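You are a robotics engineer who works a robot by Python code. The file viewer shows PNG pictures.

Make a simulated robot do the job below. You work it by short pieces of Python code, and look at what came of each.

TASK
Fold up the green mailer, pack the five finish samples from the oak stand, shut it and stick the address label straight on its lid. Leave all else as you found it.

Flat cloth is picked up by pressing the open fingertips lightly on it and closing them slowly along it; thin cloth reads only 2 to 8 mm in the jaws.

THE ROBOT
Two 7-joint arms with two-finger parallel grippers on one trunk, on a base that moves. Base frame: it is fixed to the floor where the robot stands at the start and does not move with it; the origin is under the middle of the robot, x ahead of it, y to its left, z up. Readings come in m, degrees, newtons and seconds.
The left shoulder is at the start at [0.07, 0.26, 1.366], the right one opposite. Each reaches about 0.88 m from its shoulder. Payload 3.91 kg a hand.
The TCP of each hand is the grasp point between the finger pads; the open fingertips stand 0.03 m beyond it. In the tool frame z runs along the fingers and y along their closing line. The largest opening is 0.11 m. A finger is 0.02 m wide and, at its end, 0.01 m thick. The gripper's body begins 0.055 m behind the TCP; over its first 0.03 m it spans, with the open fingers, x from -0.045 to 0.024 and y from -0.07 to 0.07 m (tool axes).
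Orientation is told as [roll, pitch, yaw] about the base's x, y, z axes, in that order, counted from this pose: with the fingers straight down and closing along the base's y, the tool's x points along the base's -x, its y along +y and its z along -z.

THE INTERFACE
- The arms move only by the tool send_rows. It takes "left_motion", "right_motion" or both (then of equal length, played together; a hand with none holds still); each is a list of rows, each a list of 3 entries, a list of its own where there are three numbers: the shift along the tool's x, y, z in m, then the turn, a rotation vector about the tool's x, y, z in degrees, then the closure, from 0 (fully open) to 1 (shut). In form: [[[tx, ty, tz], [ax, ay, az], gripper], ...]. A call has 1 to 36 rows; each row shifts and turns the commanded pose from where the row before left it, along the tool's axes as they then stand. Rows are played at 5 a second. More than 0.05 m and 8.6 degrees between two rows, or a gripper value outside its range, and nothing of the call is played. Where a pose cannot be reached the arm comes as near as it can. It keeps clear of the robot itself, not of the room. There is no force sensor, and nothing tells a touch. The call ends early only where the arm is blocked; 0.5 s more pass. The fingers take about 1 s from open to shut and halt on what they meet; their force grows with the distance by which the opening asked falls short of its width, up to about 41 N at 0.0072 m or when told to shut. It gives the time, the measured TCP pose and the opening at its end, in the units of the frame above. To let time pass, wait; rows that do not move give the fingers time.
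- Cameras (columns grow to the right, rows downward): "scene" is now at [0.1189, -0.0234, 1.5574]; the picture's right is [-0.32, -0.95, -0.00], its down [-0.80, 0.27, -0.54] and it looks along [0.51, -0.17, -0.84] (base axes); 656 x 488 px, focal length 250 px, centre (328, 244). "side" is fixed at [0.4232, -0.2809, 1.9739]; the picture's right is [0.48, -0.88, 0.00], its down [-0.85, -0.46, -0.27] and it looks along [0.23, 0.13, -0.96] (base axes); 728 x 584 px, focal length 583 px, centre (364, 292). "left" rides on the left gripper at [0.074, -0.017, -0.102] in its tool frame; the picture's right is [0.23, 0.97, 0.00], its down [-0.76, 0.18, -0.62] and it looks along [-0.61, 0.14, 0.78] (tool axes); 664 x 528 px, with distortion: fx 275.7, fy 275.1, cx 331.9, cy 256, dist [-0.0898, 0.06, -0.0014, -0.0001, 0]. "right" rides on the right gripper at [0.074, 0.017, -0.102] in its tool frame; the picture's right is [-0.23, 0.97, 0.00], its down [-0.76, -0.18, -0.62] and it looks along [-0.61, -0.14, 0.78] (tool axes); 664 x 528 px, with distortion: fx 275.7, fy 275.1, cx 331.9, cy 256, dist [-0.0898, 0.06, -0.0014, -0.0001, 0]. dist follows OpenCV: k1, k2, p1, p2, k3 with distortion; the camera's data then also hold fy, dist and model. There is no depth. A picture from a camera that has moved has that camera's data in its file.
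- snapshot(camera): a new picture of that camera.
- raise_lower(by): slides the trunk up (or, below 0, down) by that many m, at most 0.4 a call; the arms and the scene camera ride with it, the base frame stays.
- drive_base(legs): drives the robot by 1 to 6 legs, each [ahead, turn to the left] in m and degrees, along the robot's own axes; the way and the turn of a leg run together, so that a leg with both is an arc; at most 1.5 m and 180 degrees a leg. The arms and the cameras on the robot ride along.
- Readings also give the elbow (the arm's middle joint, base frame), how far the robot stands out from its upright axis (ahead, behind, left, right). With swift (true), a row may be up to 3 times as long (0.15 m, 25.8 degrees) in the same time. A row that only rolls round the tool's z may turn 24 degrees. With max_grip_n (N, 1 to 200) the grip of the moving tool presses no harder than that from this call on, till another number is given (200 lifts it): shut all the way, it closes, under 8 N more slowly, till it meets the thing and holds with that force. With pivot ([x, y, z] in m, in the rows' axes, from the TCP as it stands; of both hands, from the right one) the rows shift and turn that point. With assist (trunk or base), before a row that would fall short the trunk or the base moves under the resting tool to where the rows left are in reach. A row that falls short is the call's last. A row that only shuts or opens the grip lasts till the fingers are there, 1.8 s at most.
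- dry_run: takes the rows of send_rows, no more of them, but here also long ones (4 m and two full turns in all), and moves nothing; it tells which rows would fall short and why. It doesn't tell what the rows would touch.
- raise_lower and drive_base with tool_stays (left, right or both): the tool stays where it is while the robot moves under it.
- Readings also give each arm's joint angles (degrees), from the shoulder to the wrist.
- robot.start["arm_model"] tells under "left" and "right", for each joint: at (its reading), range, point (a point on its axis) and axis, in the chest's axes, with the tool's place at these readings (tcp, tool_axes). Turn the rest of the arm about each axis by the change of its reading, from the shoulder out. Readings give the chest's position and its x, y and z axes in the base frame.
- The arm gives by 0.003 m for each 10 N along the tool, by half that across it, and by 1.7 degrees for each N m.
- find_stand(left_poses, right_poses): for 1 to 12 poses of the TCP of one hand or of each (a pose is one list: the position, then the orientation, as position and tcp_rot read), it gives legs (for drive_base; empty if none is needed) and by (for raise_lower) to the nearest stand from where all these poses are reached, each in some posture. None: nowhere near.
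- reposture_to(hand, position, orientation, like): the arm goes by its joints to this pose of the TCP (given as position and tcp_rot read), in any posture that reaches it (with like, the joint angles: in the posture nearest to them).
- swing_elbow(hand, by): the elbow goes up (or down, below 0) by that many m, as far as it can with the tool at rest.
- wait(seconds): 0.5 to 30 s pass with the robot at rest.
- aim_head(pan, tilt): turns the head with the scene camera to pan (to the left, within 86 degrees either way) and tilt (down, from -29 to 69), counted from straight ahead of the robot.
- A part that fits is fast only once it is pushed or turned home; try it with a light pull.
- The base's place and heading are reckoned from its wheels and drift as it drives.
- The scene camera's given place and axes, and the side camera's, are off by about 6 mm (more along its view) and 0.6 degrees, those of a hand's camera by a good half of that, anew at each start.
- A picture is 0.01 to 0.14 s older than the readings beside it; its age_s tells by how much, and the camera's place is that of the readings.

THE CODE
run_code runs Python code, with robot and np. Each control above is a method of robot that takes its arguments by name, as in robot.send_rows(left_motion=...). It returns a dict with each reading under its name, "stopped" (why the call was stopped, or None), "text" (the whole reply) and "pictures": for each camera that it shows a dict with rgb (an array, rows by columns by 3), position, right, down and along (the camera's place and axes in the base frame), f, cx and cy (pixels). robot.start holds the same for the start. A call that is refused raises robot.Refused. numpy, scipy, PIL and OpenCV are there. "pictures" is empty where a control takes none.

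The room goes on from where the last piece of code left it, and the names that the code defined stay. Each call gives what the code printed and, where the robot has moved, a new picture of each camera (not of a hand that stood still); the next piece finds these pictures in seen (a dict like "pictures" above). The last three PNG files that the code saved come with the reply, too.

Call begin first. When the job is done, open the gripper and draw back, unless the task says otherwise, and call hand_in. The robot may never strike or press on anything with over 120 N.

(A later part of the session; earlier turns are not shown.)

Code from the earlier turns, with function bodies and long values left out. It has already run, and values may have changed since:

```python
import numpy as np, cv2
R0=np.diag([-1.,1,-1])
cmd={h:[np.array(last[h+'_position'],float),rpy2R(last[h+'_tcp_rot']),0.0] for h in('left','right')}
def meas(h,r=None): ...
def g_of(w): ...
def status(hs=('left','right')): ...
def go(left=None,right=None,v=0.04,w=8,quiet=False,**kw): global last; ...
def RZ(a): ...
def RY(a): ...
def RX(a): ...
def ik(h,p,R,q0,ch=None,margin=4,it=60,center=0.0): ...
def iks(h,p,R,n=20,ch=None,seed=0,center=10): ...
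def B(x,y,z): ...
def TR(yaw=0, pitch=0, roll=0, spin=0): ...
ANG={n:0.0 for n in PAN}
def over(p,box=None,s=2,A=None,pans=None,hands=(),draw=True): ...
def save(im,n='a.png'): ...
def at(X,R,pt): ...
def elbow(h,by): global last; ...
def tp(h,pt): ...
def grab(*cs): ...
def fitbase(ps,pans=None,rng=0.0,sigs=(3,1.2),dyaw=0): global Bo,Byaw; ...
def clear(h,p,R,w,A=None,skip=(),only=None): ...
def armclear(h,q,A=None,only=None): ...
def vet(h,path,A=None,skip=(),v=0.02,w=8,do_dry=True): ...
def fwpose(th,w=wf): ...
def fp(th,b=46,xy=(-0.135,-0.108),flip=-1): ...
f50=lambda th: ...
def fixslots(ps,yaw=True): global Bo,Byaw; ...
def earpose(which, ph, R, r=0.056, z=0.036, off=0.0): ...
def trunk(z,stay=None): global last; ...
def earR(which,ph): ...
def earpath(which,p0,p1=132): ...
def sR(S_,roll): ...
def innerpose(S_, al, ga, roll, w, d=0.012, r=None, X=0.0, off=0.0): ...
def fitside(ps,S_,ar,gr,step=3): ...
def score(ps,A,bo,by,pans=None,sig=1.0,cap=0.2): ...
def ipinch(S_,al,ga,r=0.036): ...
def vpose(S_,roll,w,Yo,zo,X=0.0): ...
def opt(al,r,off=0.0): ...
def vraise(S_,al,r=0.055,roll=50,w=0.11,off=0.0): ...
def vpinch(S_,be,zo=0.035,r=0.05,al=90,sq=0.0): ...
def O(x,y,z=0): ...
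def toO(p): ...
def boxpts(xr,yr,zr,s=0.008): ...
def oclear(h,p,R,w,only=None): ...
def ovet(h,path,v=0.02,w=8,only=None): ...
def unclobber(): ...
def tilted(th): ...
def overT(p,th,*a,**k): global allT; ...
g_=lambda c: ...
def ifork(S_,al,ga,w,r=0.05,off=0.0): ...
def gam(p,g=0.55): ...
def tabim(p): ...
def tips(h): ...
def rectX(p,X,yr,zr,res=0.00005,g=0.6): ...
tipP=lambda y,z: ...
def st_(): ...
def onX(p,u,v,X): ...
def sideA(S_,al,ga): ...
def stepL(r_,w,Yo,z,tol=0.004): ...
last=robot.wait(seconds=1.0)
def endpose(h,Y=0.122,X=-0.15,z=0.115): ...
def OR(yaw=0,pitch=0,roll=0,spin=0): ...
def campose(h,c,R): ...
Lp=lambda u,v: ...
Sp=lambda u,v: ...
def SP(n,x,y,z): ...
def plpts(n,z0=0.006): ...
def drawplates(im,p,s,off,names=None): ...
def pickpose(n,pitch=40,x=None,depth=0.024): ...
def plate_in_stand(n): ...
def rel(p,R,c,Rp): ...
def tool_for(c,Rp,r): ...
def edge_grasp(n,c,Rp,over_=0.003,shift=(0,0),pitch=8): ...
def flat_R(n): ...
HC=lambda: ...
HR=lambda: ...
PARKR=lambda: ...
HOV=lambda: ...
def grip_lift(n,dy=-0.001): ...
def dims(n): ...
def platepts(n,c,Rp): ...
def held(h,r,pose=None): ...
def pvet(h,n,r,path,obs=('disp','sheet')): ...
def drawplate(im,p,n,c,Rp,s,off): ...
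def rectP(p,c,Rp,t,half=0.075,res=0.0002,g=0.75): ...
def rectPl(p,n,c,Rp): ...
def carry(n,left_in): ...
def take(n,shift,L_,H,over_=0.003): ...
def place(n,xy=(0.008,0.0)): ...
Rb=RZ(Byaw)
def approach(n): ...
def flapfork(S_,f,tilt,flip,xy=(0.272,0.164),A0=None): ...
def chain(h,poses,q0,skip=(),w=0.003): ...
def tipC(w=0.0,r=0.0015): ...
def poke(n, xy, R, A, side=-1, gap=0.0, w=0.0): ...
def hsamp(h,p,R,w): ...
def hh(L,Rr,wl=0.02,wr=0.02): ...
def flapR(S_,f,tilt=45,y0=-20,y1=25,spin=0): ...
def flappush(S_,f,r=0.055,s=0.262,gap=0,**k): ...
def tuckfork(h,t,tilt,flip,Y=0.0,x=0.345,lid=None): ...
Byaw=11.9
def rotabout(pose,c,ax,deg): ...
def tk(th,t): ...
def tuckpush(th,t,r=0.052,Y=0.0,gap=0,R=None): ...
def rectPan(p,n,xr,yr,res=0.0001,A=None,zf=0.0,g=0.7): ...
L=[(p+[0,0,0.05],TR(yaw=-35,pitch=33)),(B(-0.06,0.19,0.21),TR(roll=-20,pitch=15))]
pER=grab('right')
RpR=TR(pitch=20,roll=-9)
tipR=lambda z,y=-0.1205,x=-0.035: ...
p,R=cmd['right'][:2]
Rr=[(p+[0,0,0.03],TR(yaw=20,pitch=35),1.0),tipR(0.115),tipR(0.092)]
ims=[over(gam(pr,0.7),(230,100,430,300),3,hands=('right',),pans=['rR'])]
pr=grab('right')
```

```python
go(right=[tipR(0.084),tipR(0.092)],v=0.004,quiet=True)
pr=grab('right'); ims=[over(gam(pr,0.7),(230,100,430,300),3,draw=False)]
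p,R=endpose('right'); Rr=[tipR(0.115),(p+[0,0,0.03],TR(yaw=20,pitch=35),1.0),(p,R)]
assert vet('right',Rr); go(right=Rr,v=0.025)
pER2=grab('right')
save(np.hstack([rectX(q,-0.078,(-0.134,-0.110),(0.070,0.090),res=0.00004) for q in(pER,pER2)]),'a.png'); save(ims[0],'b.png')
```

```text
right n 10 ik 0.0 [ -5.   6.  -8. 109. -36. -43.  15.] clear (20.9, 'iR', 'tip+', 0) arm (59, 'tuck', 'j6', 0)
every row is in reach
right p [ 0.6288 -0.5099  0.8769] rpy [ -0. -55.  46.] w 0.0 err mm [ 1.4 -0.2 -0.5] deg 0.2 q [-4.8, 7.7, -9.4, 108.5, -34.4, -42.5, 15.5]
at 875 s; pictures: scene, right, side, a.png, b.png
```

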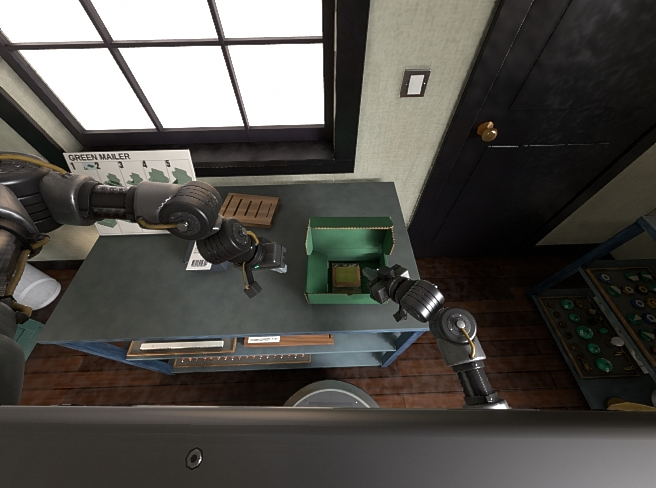

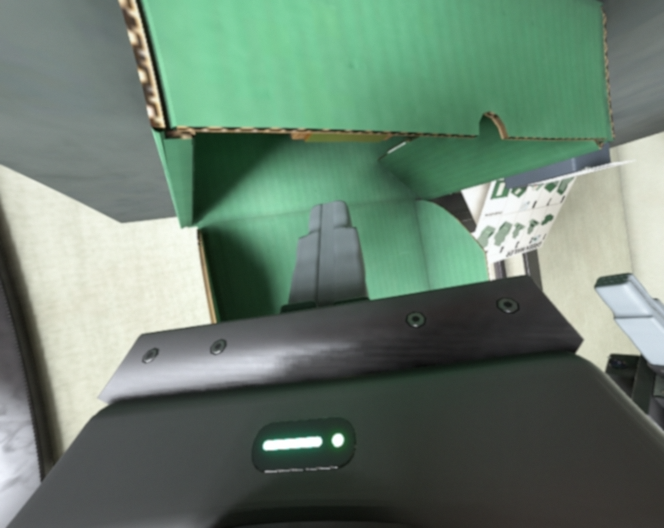

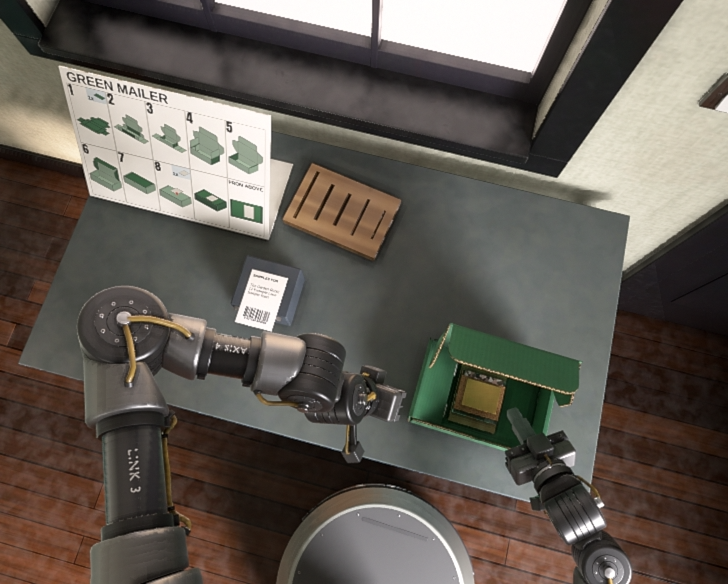

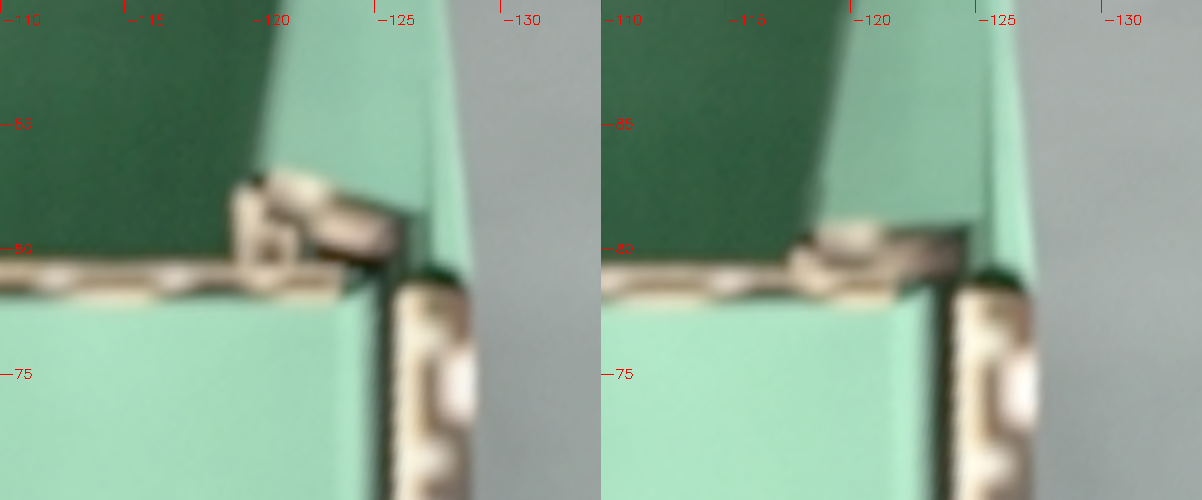

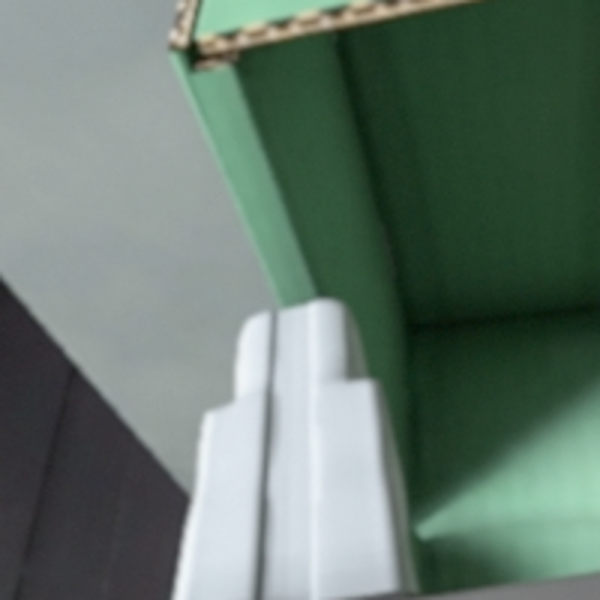

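```python
def vp2(roll,w,Yo,zo,X=-0.04,pitch=12):
    R=RZ(Byaw)@RX(-roll)@RY(-pitch)@R0
    return at(B(X,Yo,zo),R,(0,w/2,0.03)),R,g_of(w)
p,R=cmd['right'][:2]
Rr=[(p+[0,0,0.04],TR(yaw=20,pitch=35),1.0),(B(-0.07,-0.15,0.17),TR(roll=25,pitch=15,spin=20))]
assert vet('right',Rr); go(right=Rr,v=0.03,quiet=True); elbow('right',0.25); cmd['right'][2]=1.0
pr,pl,psd=grab('right','left','side'); fitbase([pr,pl,psd],['F','oR','iR','lid','tuck','dL','dR'],0,(2,1))
al,ga=fitside([pr,pl,psd],'L',(80,90),(122,140),2)
for be,zo in [(-38,.03),(-43,.03),(-50,.029),(-57,.029),(-63,.029),(-70,.029),(-77,.03)]:
    v=vpinch('L',be,zo); P=vp2(*v); print(be,np.round(v,4),clear('left',P[0],P[1],v[1],sideA('L',90,90-be),skip=('oL','iL'))[:2])
r0=vpinch('L',-38,0.03); P0=vp2(r0[0],r0[1]+0.03,0.1263+0.003+0.011,0.031)
L=[(P0[0]-P0[1][:,2]*0.085,P0[1],P0[2]),P0]
print(vet('left',L))
save(np.hstack([over(gam(pr,0.7),(100,0,560,330),1.8),over(gam(pl,0.7),(100,0,560,330),1.8)]),'a.png')
```

```text
right n 9 ik 0.0137 [   6.  -19.   14.  119.   20. -111.  -56.] clear (38.4, 'dR', 'body', 2) arm (96, 'tuck', 'j6', 3)
every row is in reach
None [0.5978, -0.8799, 1.3371] [96.4, 37.6, -145.8, 119.1, -9.8, -19.9, 126.9]
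base moved mm [ 1.4 -1.2] deg -0.02 -> [ 0.653  -0.4409  0.7603] 11.18
side L alpha,gamma [ 84.6 130.5] score 156.8
-38 [26.2429  0.053   0.1276  0.03  ] [(2.6, 'eFL', 'tip+'), (13.8, 'eFL', 'fing+')]
-43 [23.7677  0.0491  0.1276  0.03  ] [(2.6, 'eFL', 'tip+'), (12.8, 'eFL', 'fing+')]
-50 [21.5369  0.0438  0.1276  0.029 ] [(2.6, 'eFL', 'tip+'), (12.0, 'eFL', 'fing+')]
-57 [18.3087  0.038   0.1276  0.029 ] [(2.7, 'eFL', 'tip+'), (10.7, 'eFL', 'fing+')]
-63 [15.6179  0.0329  0.1276  0.029 ] [(2.7, 'eFL', 'tip+'), (9.6, 'eFL', 'fing+')]
-70 [12.6256  0.0269  0.1276  0.029 ] [(2.8, 'eFL', 'tip+'), (6.4, 'rL', 'fing-')]
-77 [7.1897 0.0206 0.1276 0.03  ] [(3.1, 'eFL', 'tip+'), (5.1, 'rL', 'fing-')]
left n 9 ik 0.0 [ 51.  27. -85.  96. -45. -31. 139.] clear (9.3, 'oL', 'tip+', 8) arm (64, 'dL', 'j6', 8)
every row is in reach
True
at 882 s; pictures: scene, right, side, a.png
```

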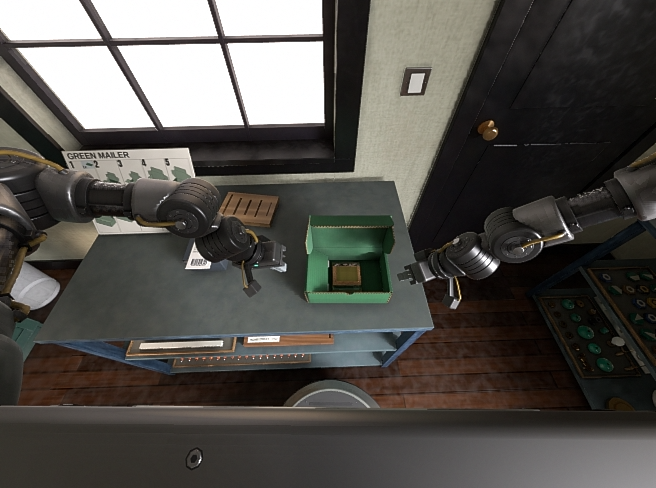

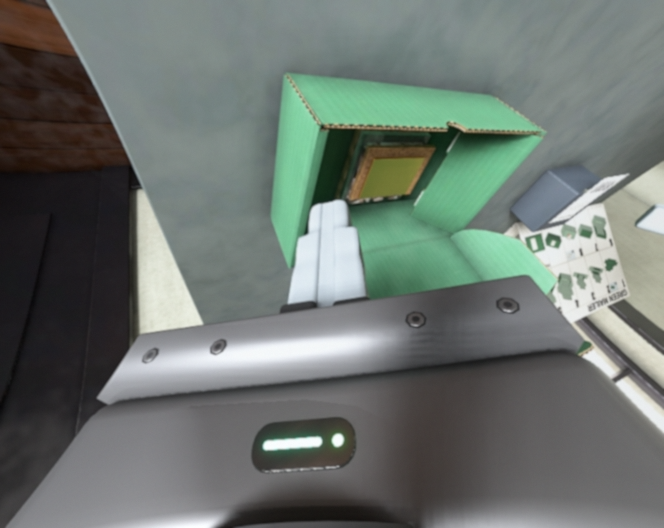

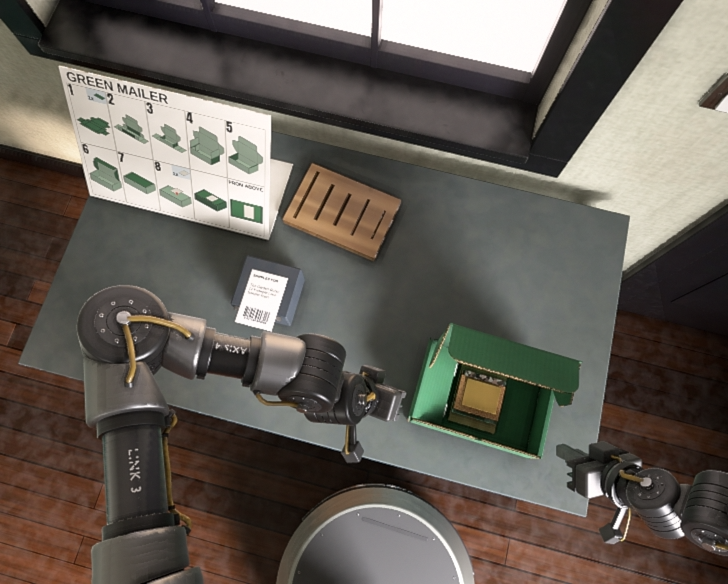

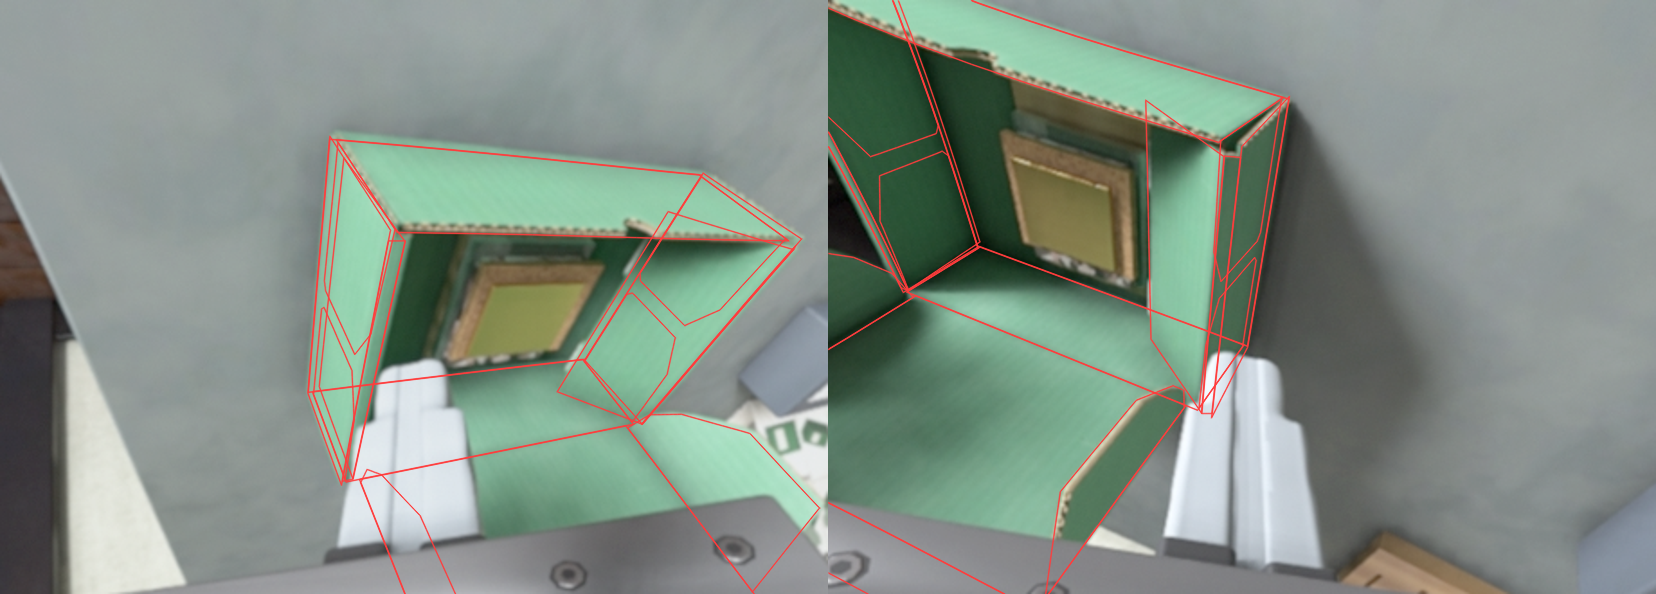

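```python
go(left=L[:1],v=0.03,quiet=True); go(left=L[1:],v=0.015)
off=cmd['left'][0]-meas('left')[0]; print(off)
def stepL2(r_,w,Yo,z,wc=None,tol=0.004):
    p,R,g=vp2(r_,w,Yo,z); go(left=[(p+off,R,g if wc is None else g_of(wc))],v=0.004,w=3,quiet=True); ww=last['left_gripper_width']
    o=tp('left',(0,ww/2,0.03)); i=tp('left',(0,-ww/2,0.03)); print('roll %.0f w %.4f/%.4f'%(r_,w,ww),'outer',o,'inner',i[1:]); return ww-w<tol
stepL2(27,0.072,0.1345,0.031); stepL2(27,0.062,0.130,0.030)
ok=True
for be,zo in [(-35,.03),(-41,.03),(-47,.03),(-53,.029),(-59,.029),(-65,.029)]:
    r_,w,Yo,z=vpinch('L',be,zo); ok=stepL2(r_,w,0.1276,z)
    if not ok: break
ANG.update(sideA('L',90,90-be))
pr,pl=grab('right','left')
save(np.hstack([over(gam(pr,0.7),(330,60,580,280),2.8,pans=['iL','oL','F']),over(gam(pl,0.7),(200,0,480,330),616/330,pans=['iL','oL','F'])]),'a.png')
```

```text
left p [ 0.5787 -0.3375  0.8398] rpy [-27.  -10.4  15.9] w 0.083 err mm [-6.4 -1.5  3.8] deg 0.8 q [64.2, 25.5, -108.2, 98.0, -31.1, -25.5, 148.1]
[ 0.0064  0.0015 -0.0038]
roll 27 w 0.0720/0.0719 outer [-0.0408  0.1351  0.0315] inner [0.0712 0.0642]
roll 27 w 0.0620/0.0623 outer [-0.0406  0.1297  0.0312] inner [0.0742 0.0595]
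roll 28 w 0.0553/0.0552 outer [-0.0403  0.1263  0.0307] inner [0.0776 0.0566]
roll 25 w 0.0506/0.0505 outer [-0.0401  0.1271  0.0307] inner [0.0812 0.0519]
roll 22 w 0.0459/0.0462 outer [-0.0405  0.1293  0.0296] inner [0.0865 0.0469]
roll 20 w 0.0413/0.0413 outer [-0.039   0.1285  0.0291] inner [0.0897 0.0435]
roll 17 w 0.0363/0.0363 outer [-0.0404  0.1277  0.0286] inner [0.0931 0.0396]
roll 15 w 0.0312/0.0315 outer [-0.0403  0.1281  0.0289] inner [0.0977 0.0369]
at 892 s; pictures: scene, left, side, a.png
```

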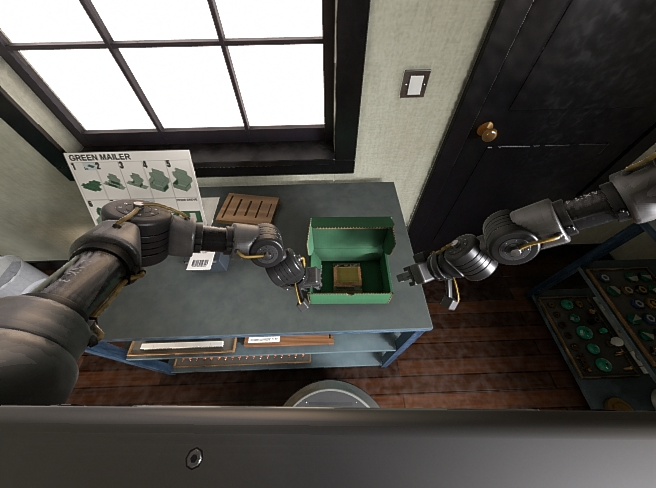

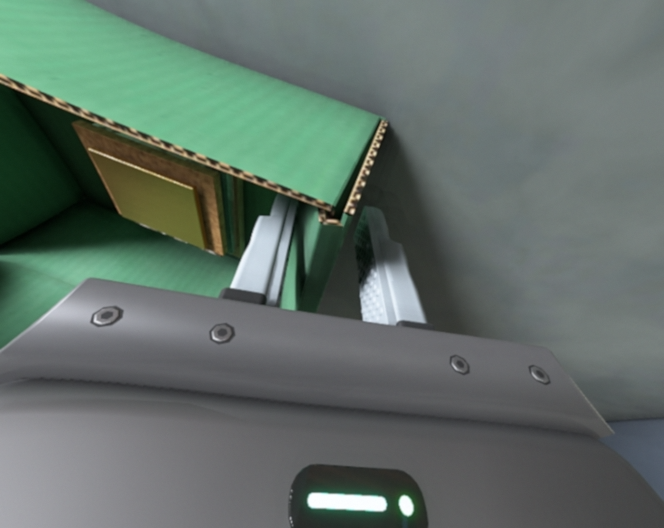

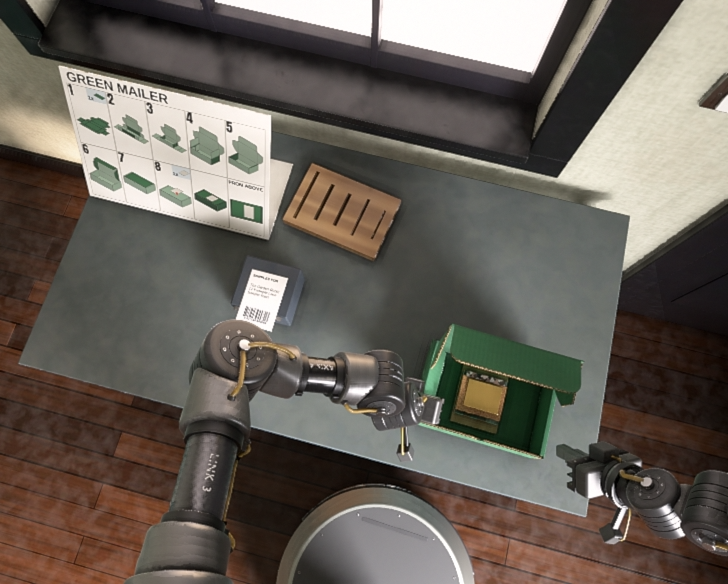

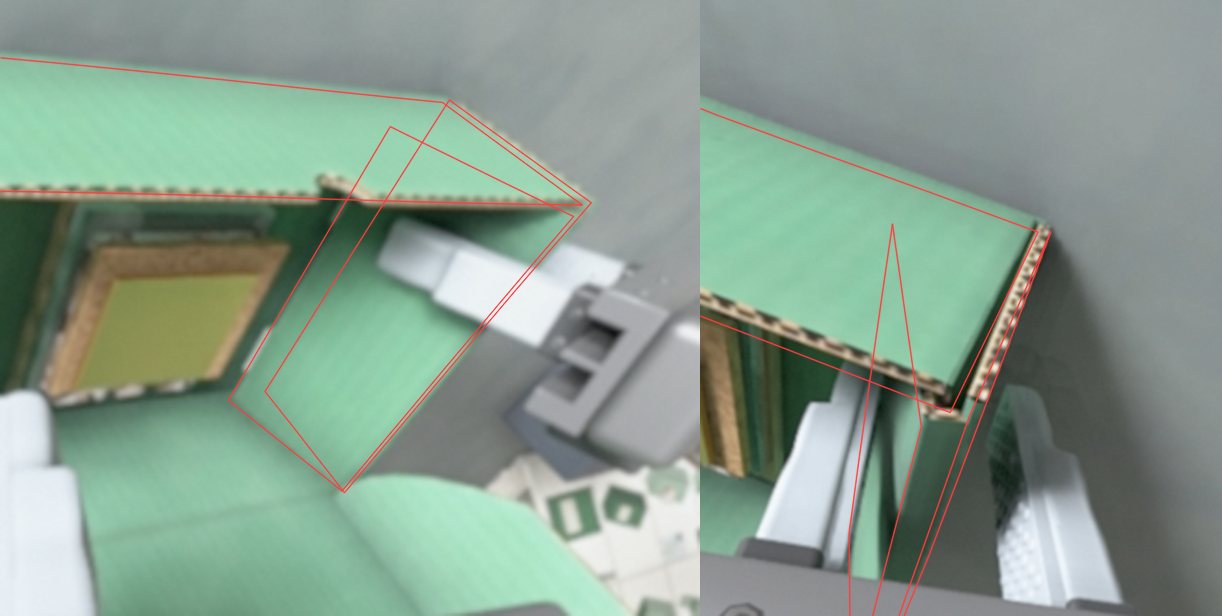

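```python
ok=True
for r_,w,z in [(10,0.027,0.0295),(7,0.023,0.030),(5,0.019,0.031),(3,0.015,0.0315),(1.5,0.011,0.032)]:
    ok=stepL2(r_,w,0.1276,z,tol=0.0035)
    if not ok: break
if not ok or last['left_gripper_width']>0.0125: stepL2(2,0.012,0.1276,0.033,wc=0.0)
else: stepL2(0,0.0088,0.1276,0.032,wc=0.0)
ANG.update(sideA('L',90,180))
pr,pl=grab('right','left')
save(np.hstack([over(gam(pr,0.7),(330,60,580,280),2.8,draw=False),over(gam(pl,0.7),(200,0,480,330),616/330,draw=False)]),'a.png')
```

```text
roll 10 w 0.0270/0.0277 outer [-0.0397  0.1284  0.0289] inner [0.1011 0.0339]
roll 7 w 0.0230/0.0226 outer [-0.0403  0.1277  0.0302] inner [0.1052 0.0331]
roll 5 w 0.0190/0.0184 outer [-0.0401  0.1269  0.0315] inner [0.1085 0.0332]
roll 3 w 0.0150/0.0150 outer [-0.0402  0.1271  0.0323] inner [0.1121 0.0332]
roll 2 w 0.0110/0.0122 outer [-0.0414  0.1273  0.0322] inner [0.1151 0.0326]
roll 0 w 0.0088/0.0085 outer [-0.0405  0.1287  0.0335] inner [0.1202 0.0335]
at 898 s; pictures: scene, left, side, a.png
```

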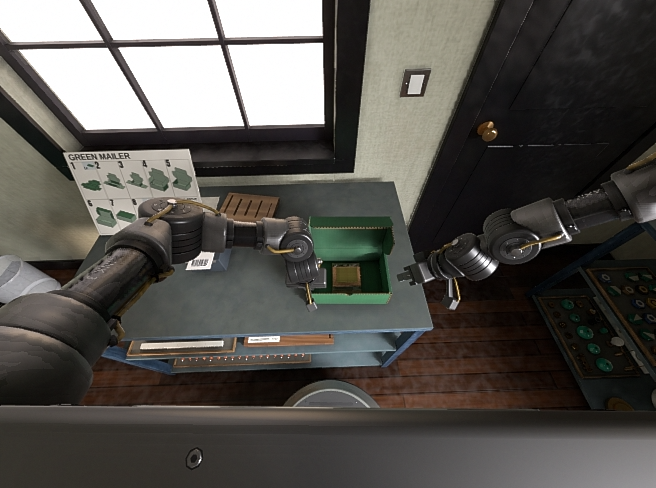

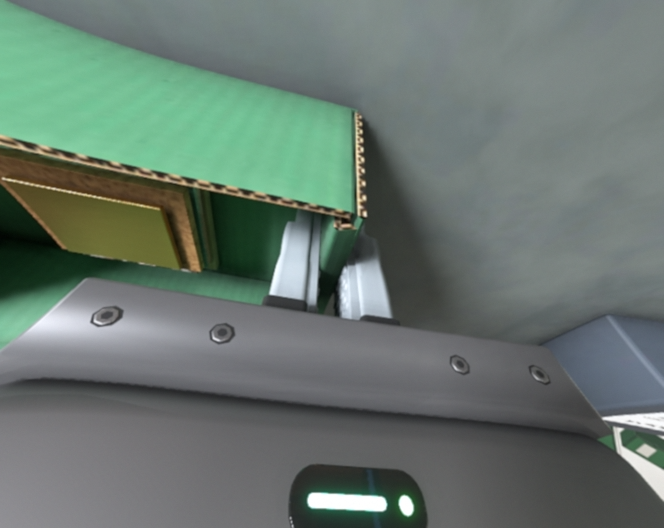

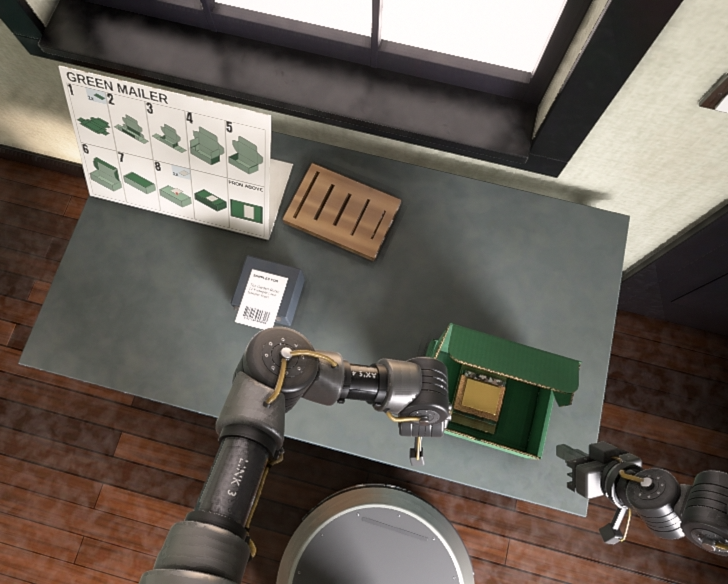

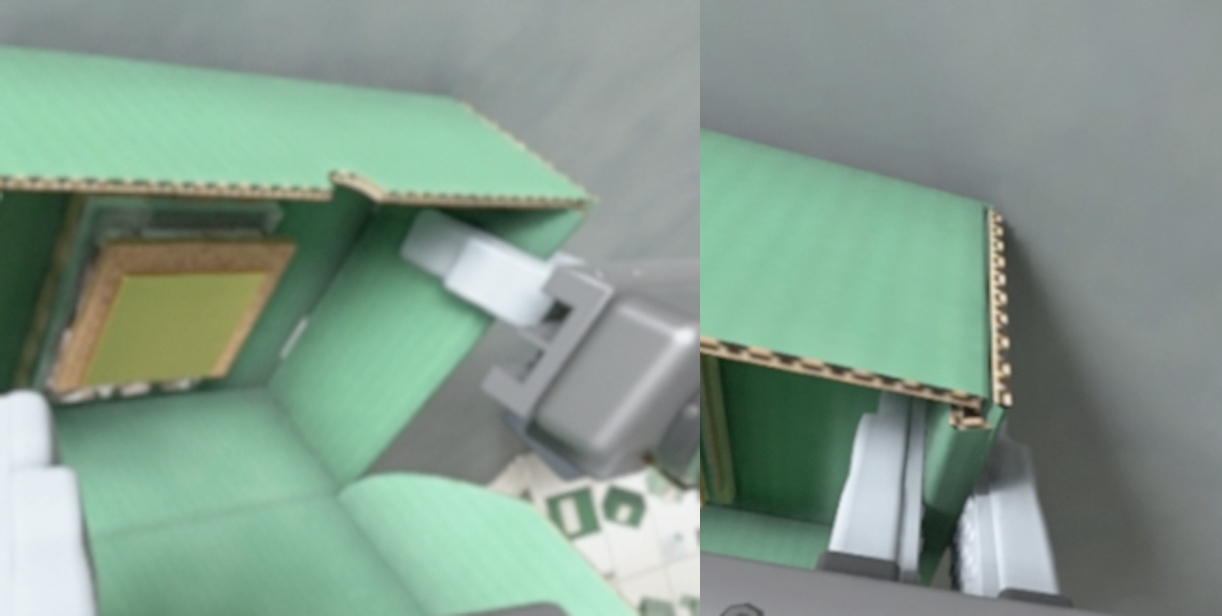

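```python
last=robot.wait(seconds=0.7)
for w in (0.013,0.02,0.032): go(left=[(None,None,g_of(w))],quiet=True)
pr=grab('right'); ims=[over(gam(pr,0.7),(330,60,580,280),2.8,draw=False)]
p,R=cmd['left'][:2]; go(left=[(p-R[:,2]*0.07,R)],v=0.02,quiet=True)
RpL=TR(pitch=20,roll=5)
tipL=lambda z,y=0.1215,x=-0.035:(at(B(x,y,z),RpL,(0.008,0,0.03))+off,RpL)
L=[(*tipL(0.108),1.0),tipL(0.093)]
assert vet('left',L+[tipL(0.08)],skip=('oL','rL','iL','eFL','eKL'))
go(left=L,v=0.02); print(tp('left',(0.008,0,0.03)))
pr,pl=grab('right','left'); ims.append(over(gam(pr,0.7),(330,60,580,280),2.8,draw=False)); ims.append(over(gam(pl,0.7),(250,80,430,300),2.8,hands=('left',),pans=['rL']))
save(np.hstack(ims),'a.png')
```

```text
left n 4 ik 0.0221 [ 62.   9. -94.  89. -80. -47. 168.] clear (18.4, 'dL', 'block', 2) arm (43, 'tuck', 'j6', 1)
left hand would fall short: row 1, 2 (row 1: joint 5, 7 at its end (1 is at the shoulder); short by 0.009 m and 4.0 degrees; another posture of the arm reaches the last pose; with assist the robot looks for a place from which the rows are in reach)
Traceback (most recent call last):
  File "code198", line 8, in <module>
    assert vet('left',L+[tipL(0.08)],skip=('oL','rL','iL','eFL','eKL'))
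           ~~~^^^^^^^^^^^^^^^^^^^^^^^^^^^^^^^^^^^^^^^^^^^^^^^^^^^^^^^^^
AssertionError
at 902 s; pictures: scene, left, side
```

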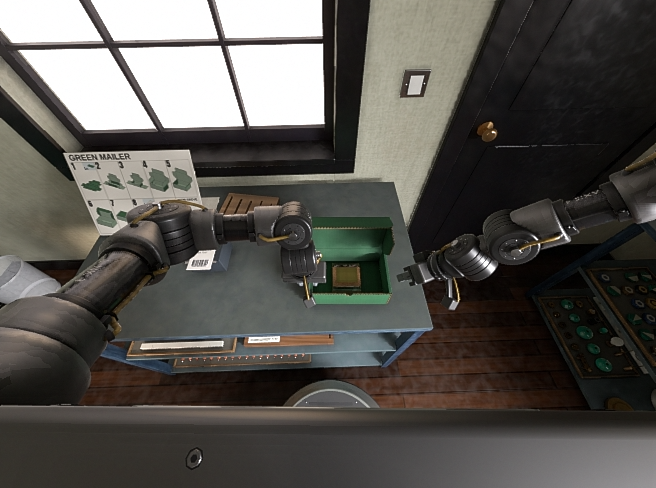

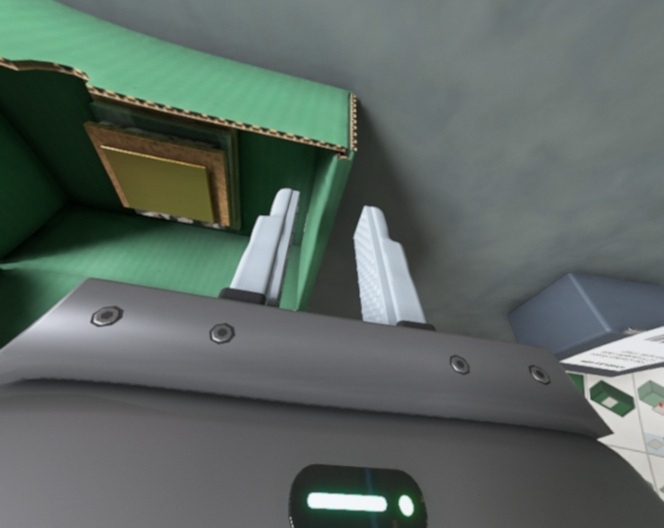

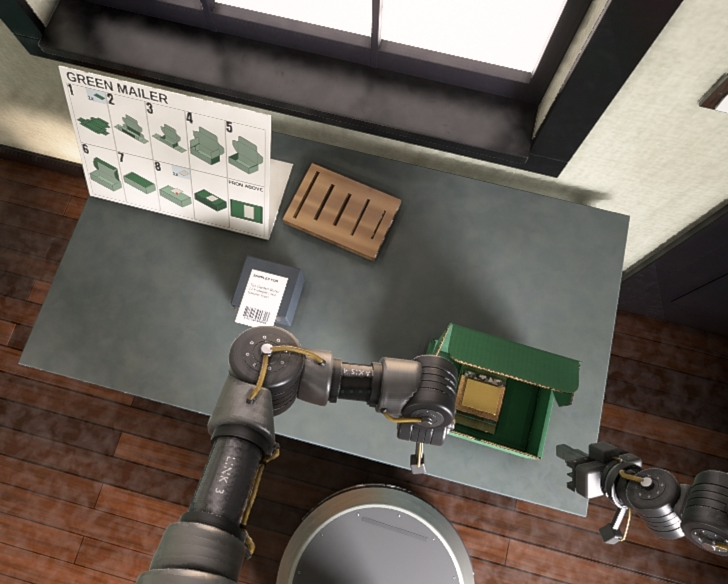

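```python
RpL=TR(pitch=12,roll=0)
tipL=lambda z,y=0.119,x=-0.042:(at(B(x,y,z),RpL,(0.008,0,0.03))+off,RpL)
L=[(*tipL(0.100),1.0),tipL(0.093)]
assert vet('left',L+[tipL(0.08)],skip=('oL','rL','iL','eFL','eKL'))
go(left=L,v=0.02); print(tp('left',(0.008,0,0.03)))
pr,pl=grab('right','left'); ims=[over(gam(pr,0.7),(330,60,580,280),2.8,draw=False),over(gam(pl,0.7),(250,80,430,300),2.8,hands=('left',),pans=['rL'])]
save(np.hstack(ims),'a.png')
```

```text
left n 4 ik 0.0073 [ 65.  10. -94.  89. -77. -36. 166.] clear (11.9, 'dL', 'block', 2) arm (31, 'tuck', 'j6', 3)
every row is in reach
left p [ 0.5945 -0.3325  0.8771] rpy [ -0.2 -11.6  10.7] w 0.0 err mm [-2.1 -2.  -3.4] deg 0.7 q [66.9, 10.2, -95.9, 91.0, -77.4, -34.2, 168.6]
[-0.0381  0.1176  0.0858]
at 903 s; pictures: scene, left, side, a.png
```

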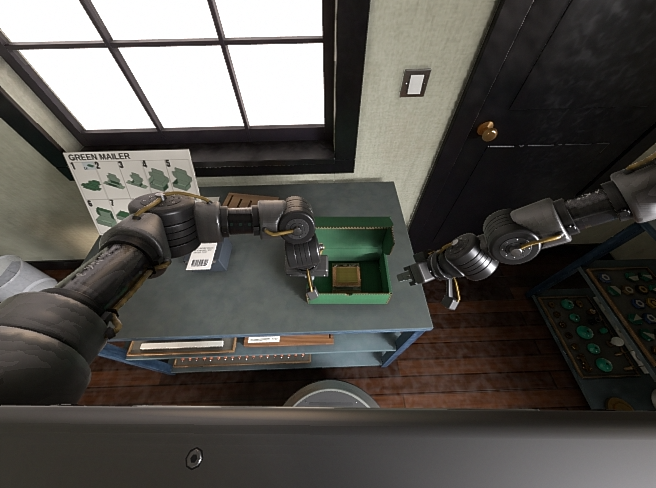

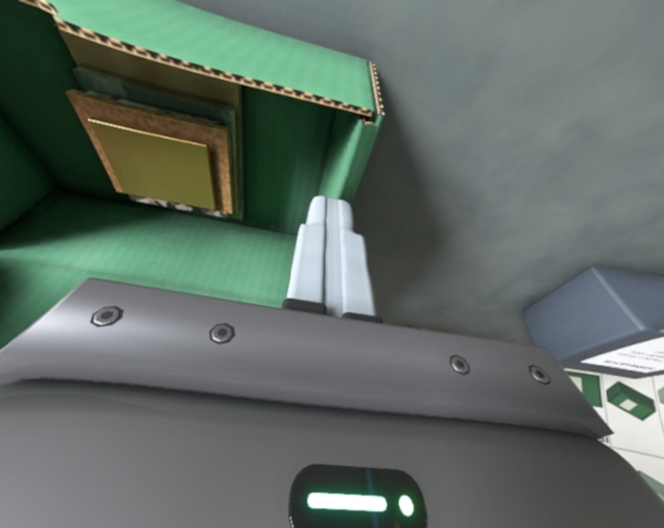

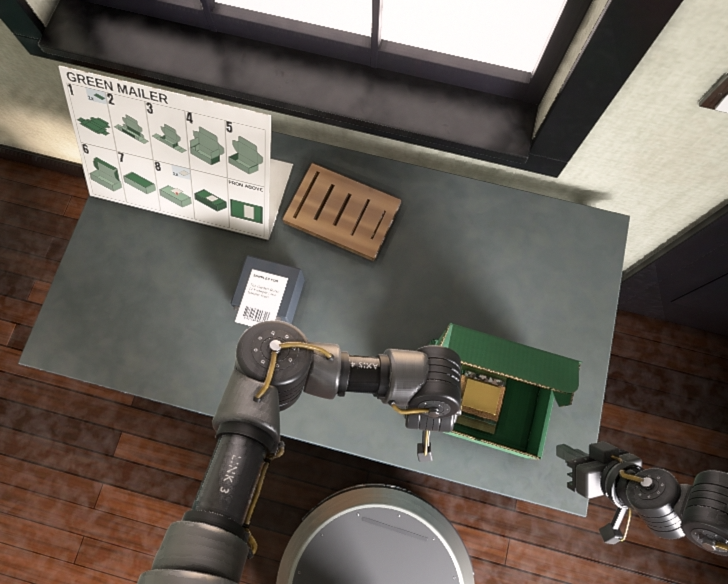

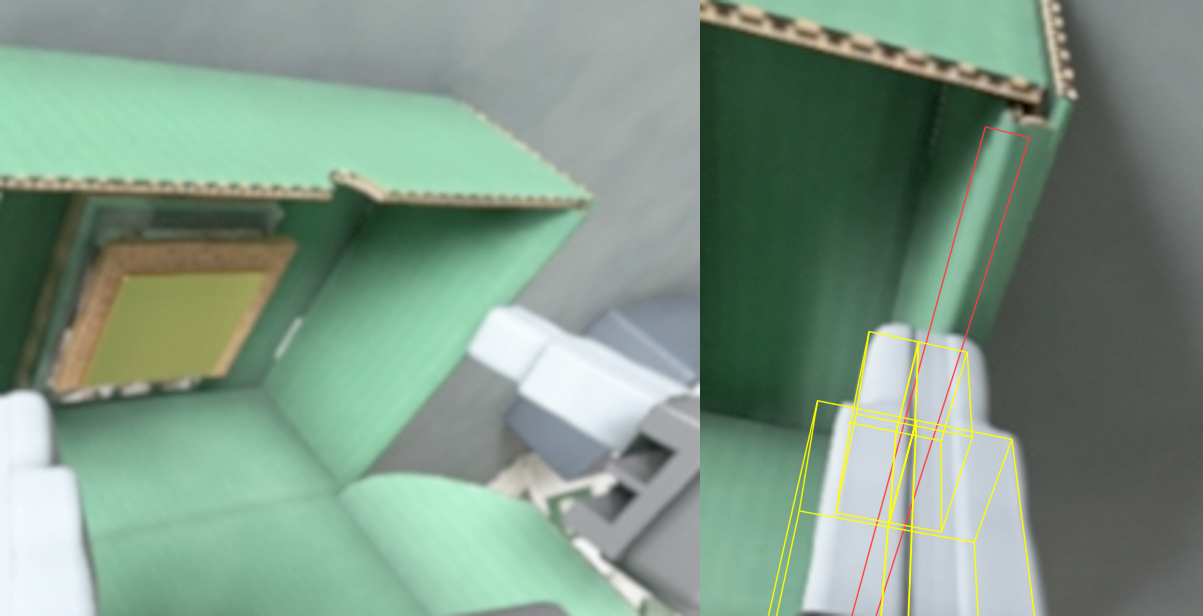

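```python
p0,R=cmd['left'][:2]
for dz in (0.003,0.006,0.009,0.012,0.015):
    go(left=[(p0+Rb@[0,0.0005,-dz],R)],v=0.003,quiet=True); print(dz,tp('left',(0.008,0,0.03)))
pr,pl=grab('right','left'); ims=[over(gam(pr,0.7),(330,60,580,280),2.8,draw=False),over(gam(pl,0.7),(250,80,430,300),2.8,draw=False)]
save(np.hstack(ims),'a.png')
```

```text
0.003 [-0.0386  0.1189  0.0836]
0.006 [-0.0379  0.1174  0.0816]
0.009 [-0.0379  0.1173  0.0813]
0.012 [-0.0379  0.1173  0.0811]
0.015 [-0.0396  0.1173  0.0802]
at 906 s; pictures: scene, left, side, a.png
```

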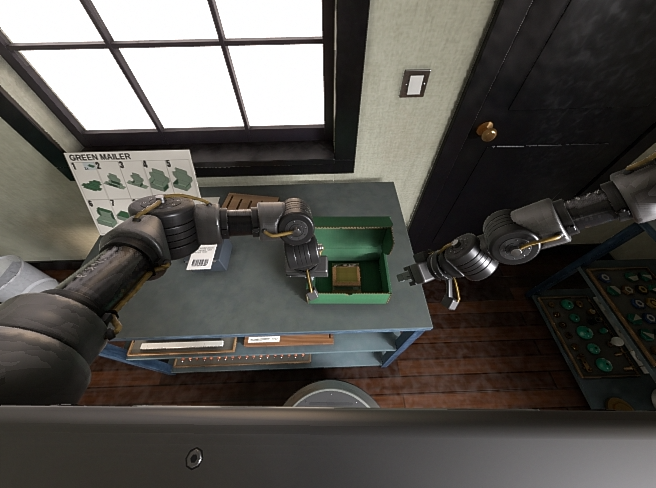

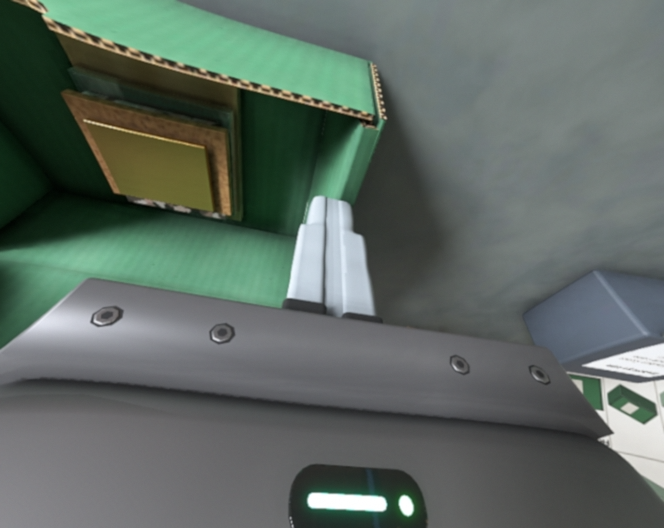

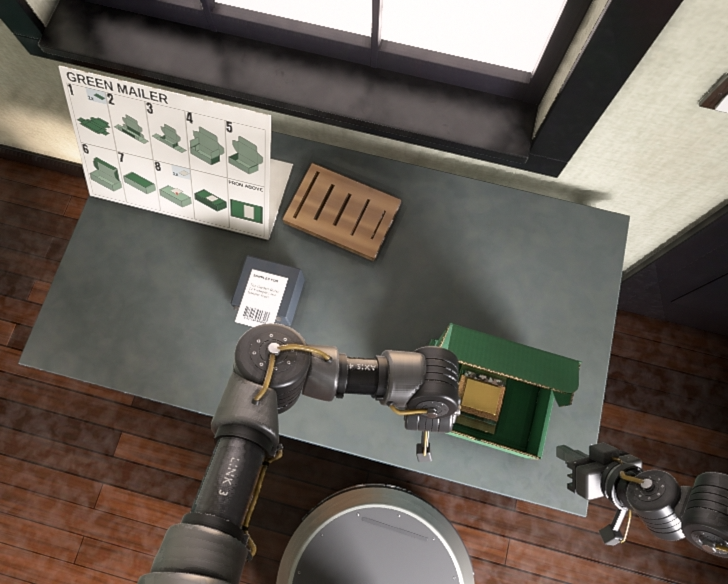

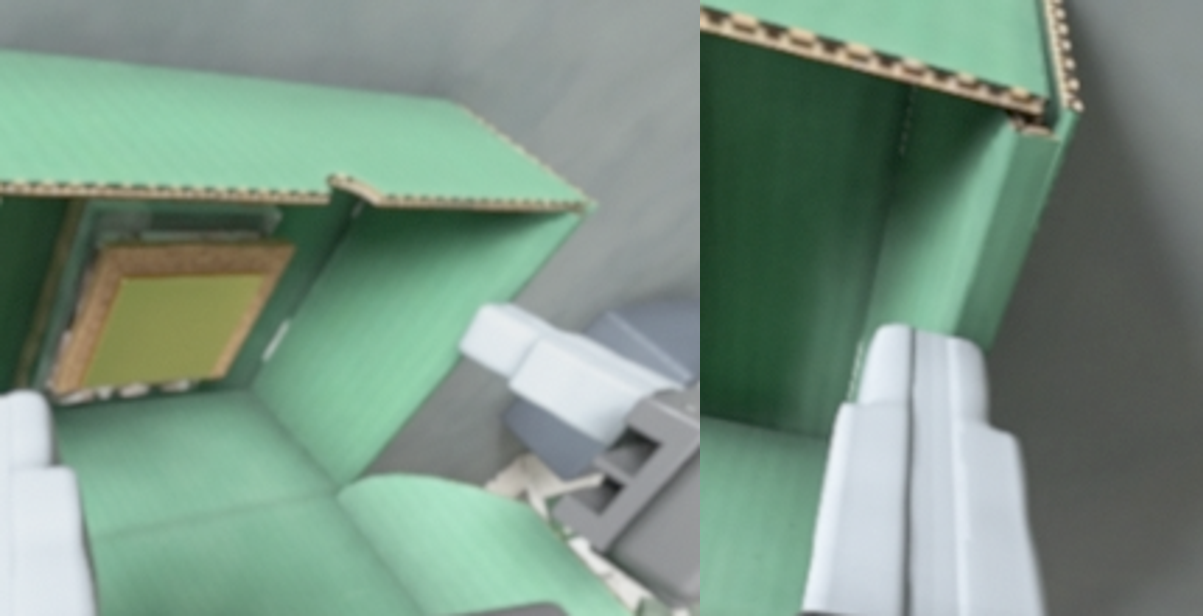

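```python
go(left=[(p0,R),(p0+[0,0,0.02],R)],v=0.004,quiet=True)
p,R=cmd['left'][:2]; L=[(B(-0.05,0.15,0.15),TR(roll=-12,pitch=15))]; assert vet('left',L); go(left=L,v=0.02)
pr,pl,psd=grab('right','left','side'); fitbase([pr,pl,psd],['F','oR','iR','lid','tuck','dL','dR'],0,(2,1))
al,ga=fitside([pr,pl,psd],'L',(80,90),(120,180),3)
for pitch,X in((22,-0.012),(27,-0.008)):
    P=vp2(0,0.0095,0.1276,0.0165 if pitch==27 else 0.012,X=X,pitch=pitch)
    print(pitch,clear('left',P[0],P[1],0.0095,sideA('L',90,180),skip=('oL','iL','eFL','eKL'))[:5])
    q,e=ik('left',P[0],P[1],last['left_joint angles'],it=100,center=3); print(np.round(q),e)
    for q in iks('left',P[0],P[1],n=12): print('   ',np.round(q),armclear('left',q)[0])
save(np.hstack([over(gam(pr,0.7),(330,60,580,280),2.8,pans=['iL','oL','F']),over(gam(pl,0.7),(200,0,480,330),616/330,pans=['iL','oL','F'])]),'a.png')
```

```text
left n 2 ik 0.0 [ 63.  25. -88. 108. -71. -38. 162.] clear (22.3, 'dL', 'block', 0) arm (67, 'tuck', 'j6', 0)
every row is in reach
left p [ 0.5726 -0.3038  0.9059] rpy [-12.4 -14.4  10.7] w 0.0 err mm [-2.2 -0.4 -4.4] deg 0.9 q [68.0, 24.4, -95.9, 108.2, -64.6, -35.4, 163.0]
base moved mm [-0.4 -0.3] deg 0.16 -> [ 0.6526 -0.4412  0.7603] 11.34
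side L alpha,gamma [ 87.7 122.3] score 112.1
22 [(0.1, 'rL', 'fing+'), (0.1, 'rL', 'fing-'), (0.8, 'oL', 'body'), (0.9, 'rL', 'body'), (1.0, 'iL', 'body')]
[ 36.  13. -63.  83. -58. -69. 120.] 4.0599433942962116e-07
    [ 22.  10. -47.  87. -32. -79.  79.] (42, 'dL', 'j6')
    [ 12.  -1. -43.  87.  40. -77.   4.] (42, 'dL', 'j6')
27 [(-0.2, 'iL', 'body'), (-0.1, 'oL', 'body'), (-0.1, 'rL', 'body'), (0.1, 'rL', 'fing+'), (0.1, 'rL', 'fing-')]
[ 35.  15. -68.  87. -46. -71. 113.] 1.232857389727284e-07
    [ 21.  12. -56.  91. -10. -77.  67.] (55, 'dL', 'j6')
    [ 12.   1. -47.  88.  41. -73.   7.] (55, 'dL', 'j6')
at 909 s; pictures: scene, left, side, a.png
```

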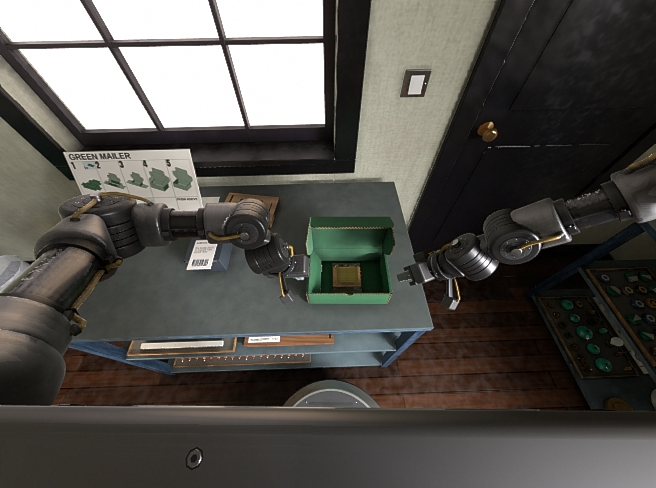

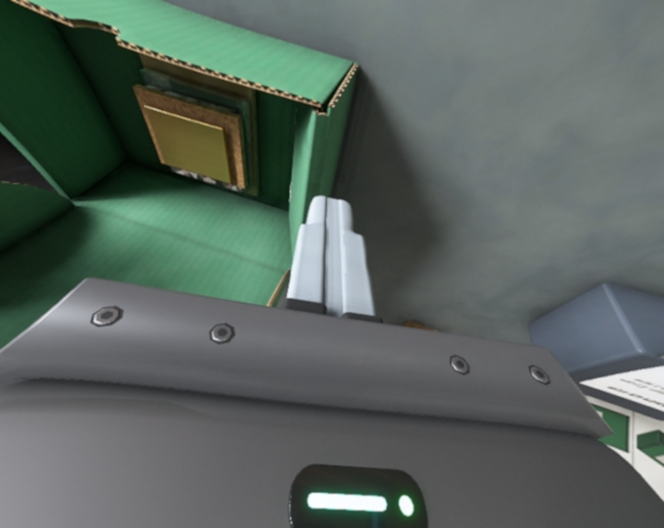

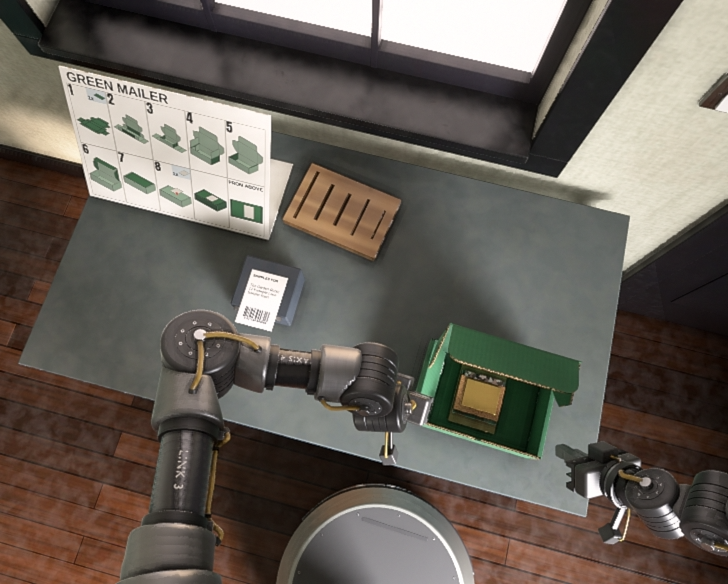

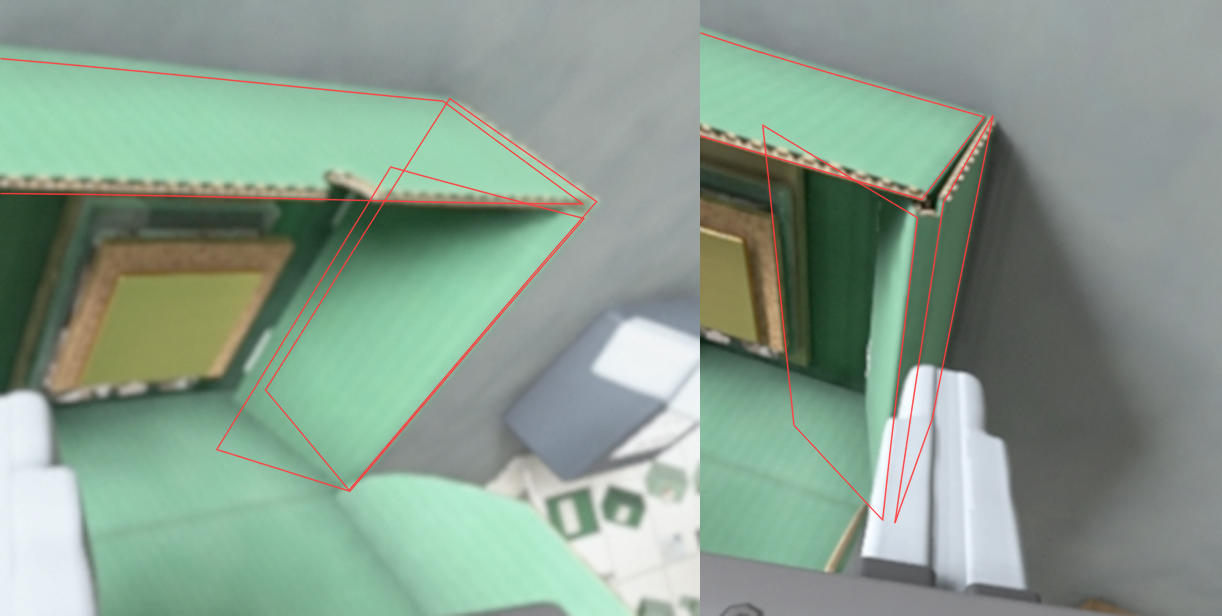

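```python
al,ga=fitside([pr,pl,psd],'L',(85,90),(142,165),2)
ims=[over(gam(pl,0.7),(200,0,480,330),616/330,pans=['iL','oL','F'])]
last=robot.wait(seconds=6)
pr,pl,psd=grab('right','left','side'); al,ga=fitside([pr,pl,psd],'L',(85,90),(132,165),2)
ims.append(over(gam(pl,0.7),(200,0,480,330),616/330,pans=['iL','oL','F'])); save(np.hstack(ims),'a.png')
```

```text
side L alpha,gamma [ 87.2 155.1] score 115.3
side L alpha,gamma [ 86.4 156. ] score 108.3
at 915 s; pictures: scene, side, a.png
```

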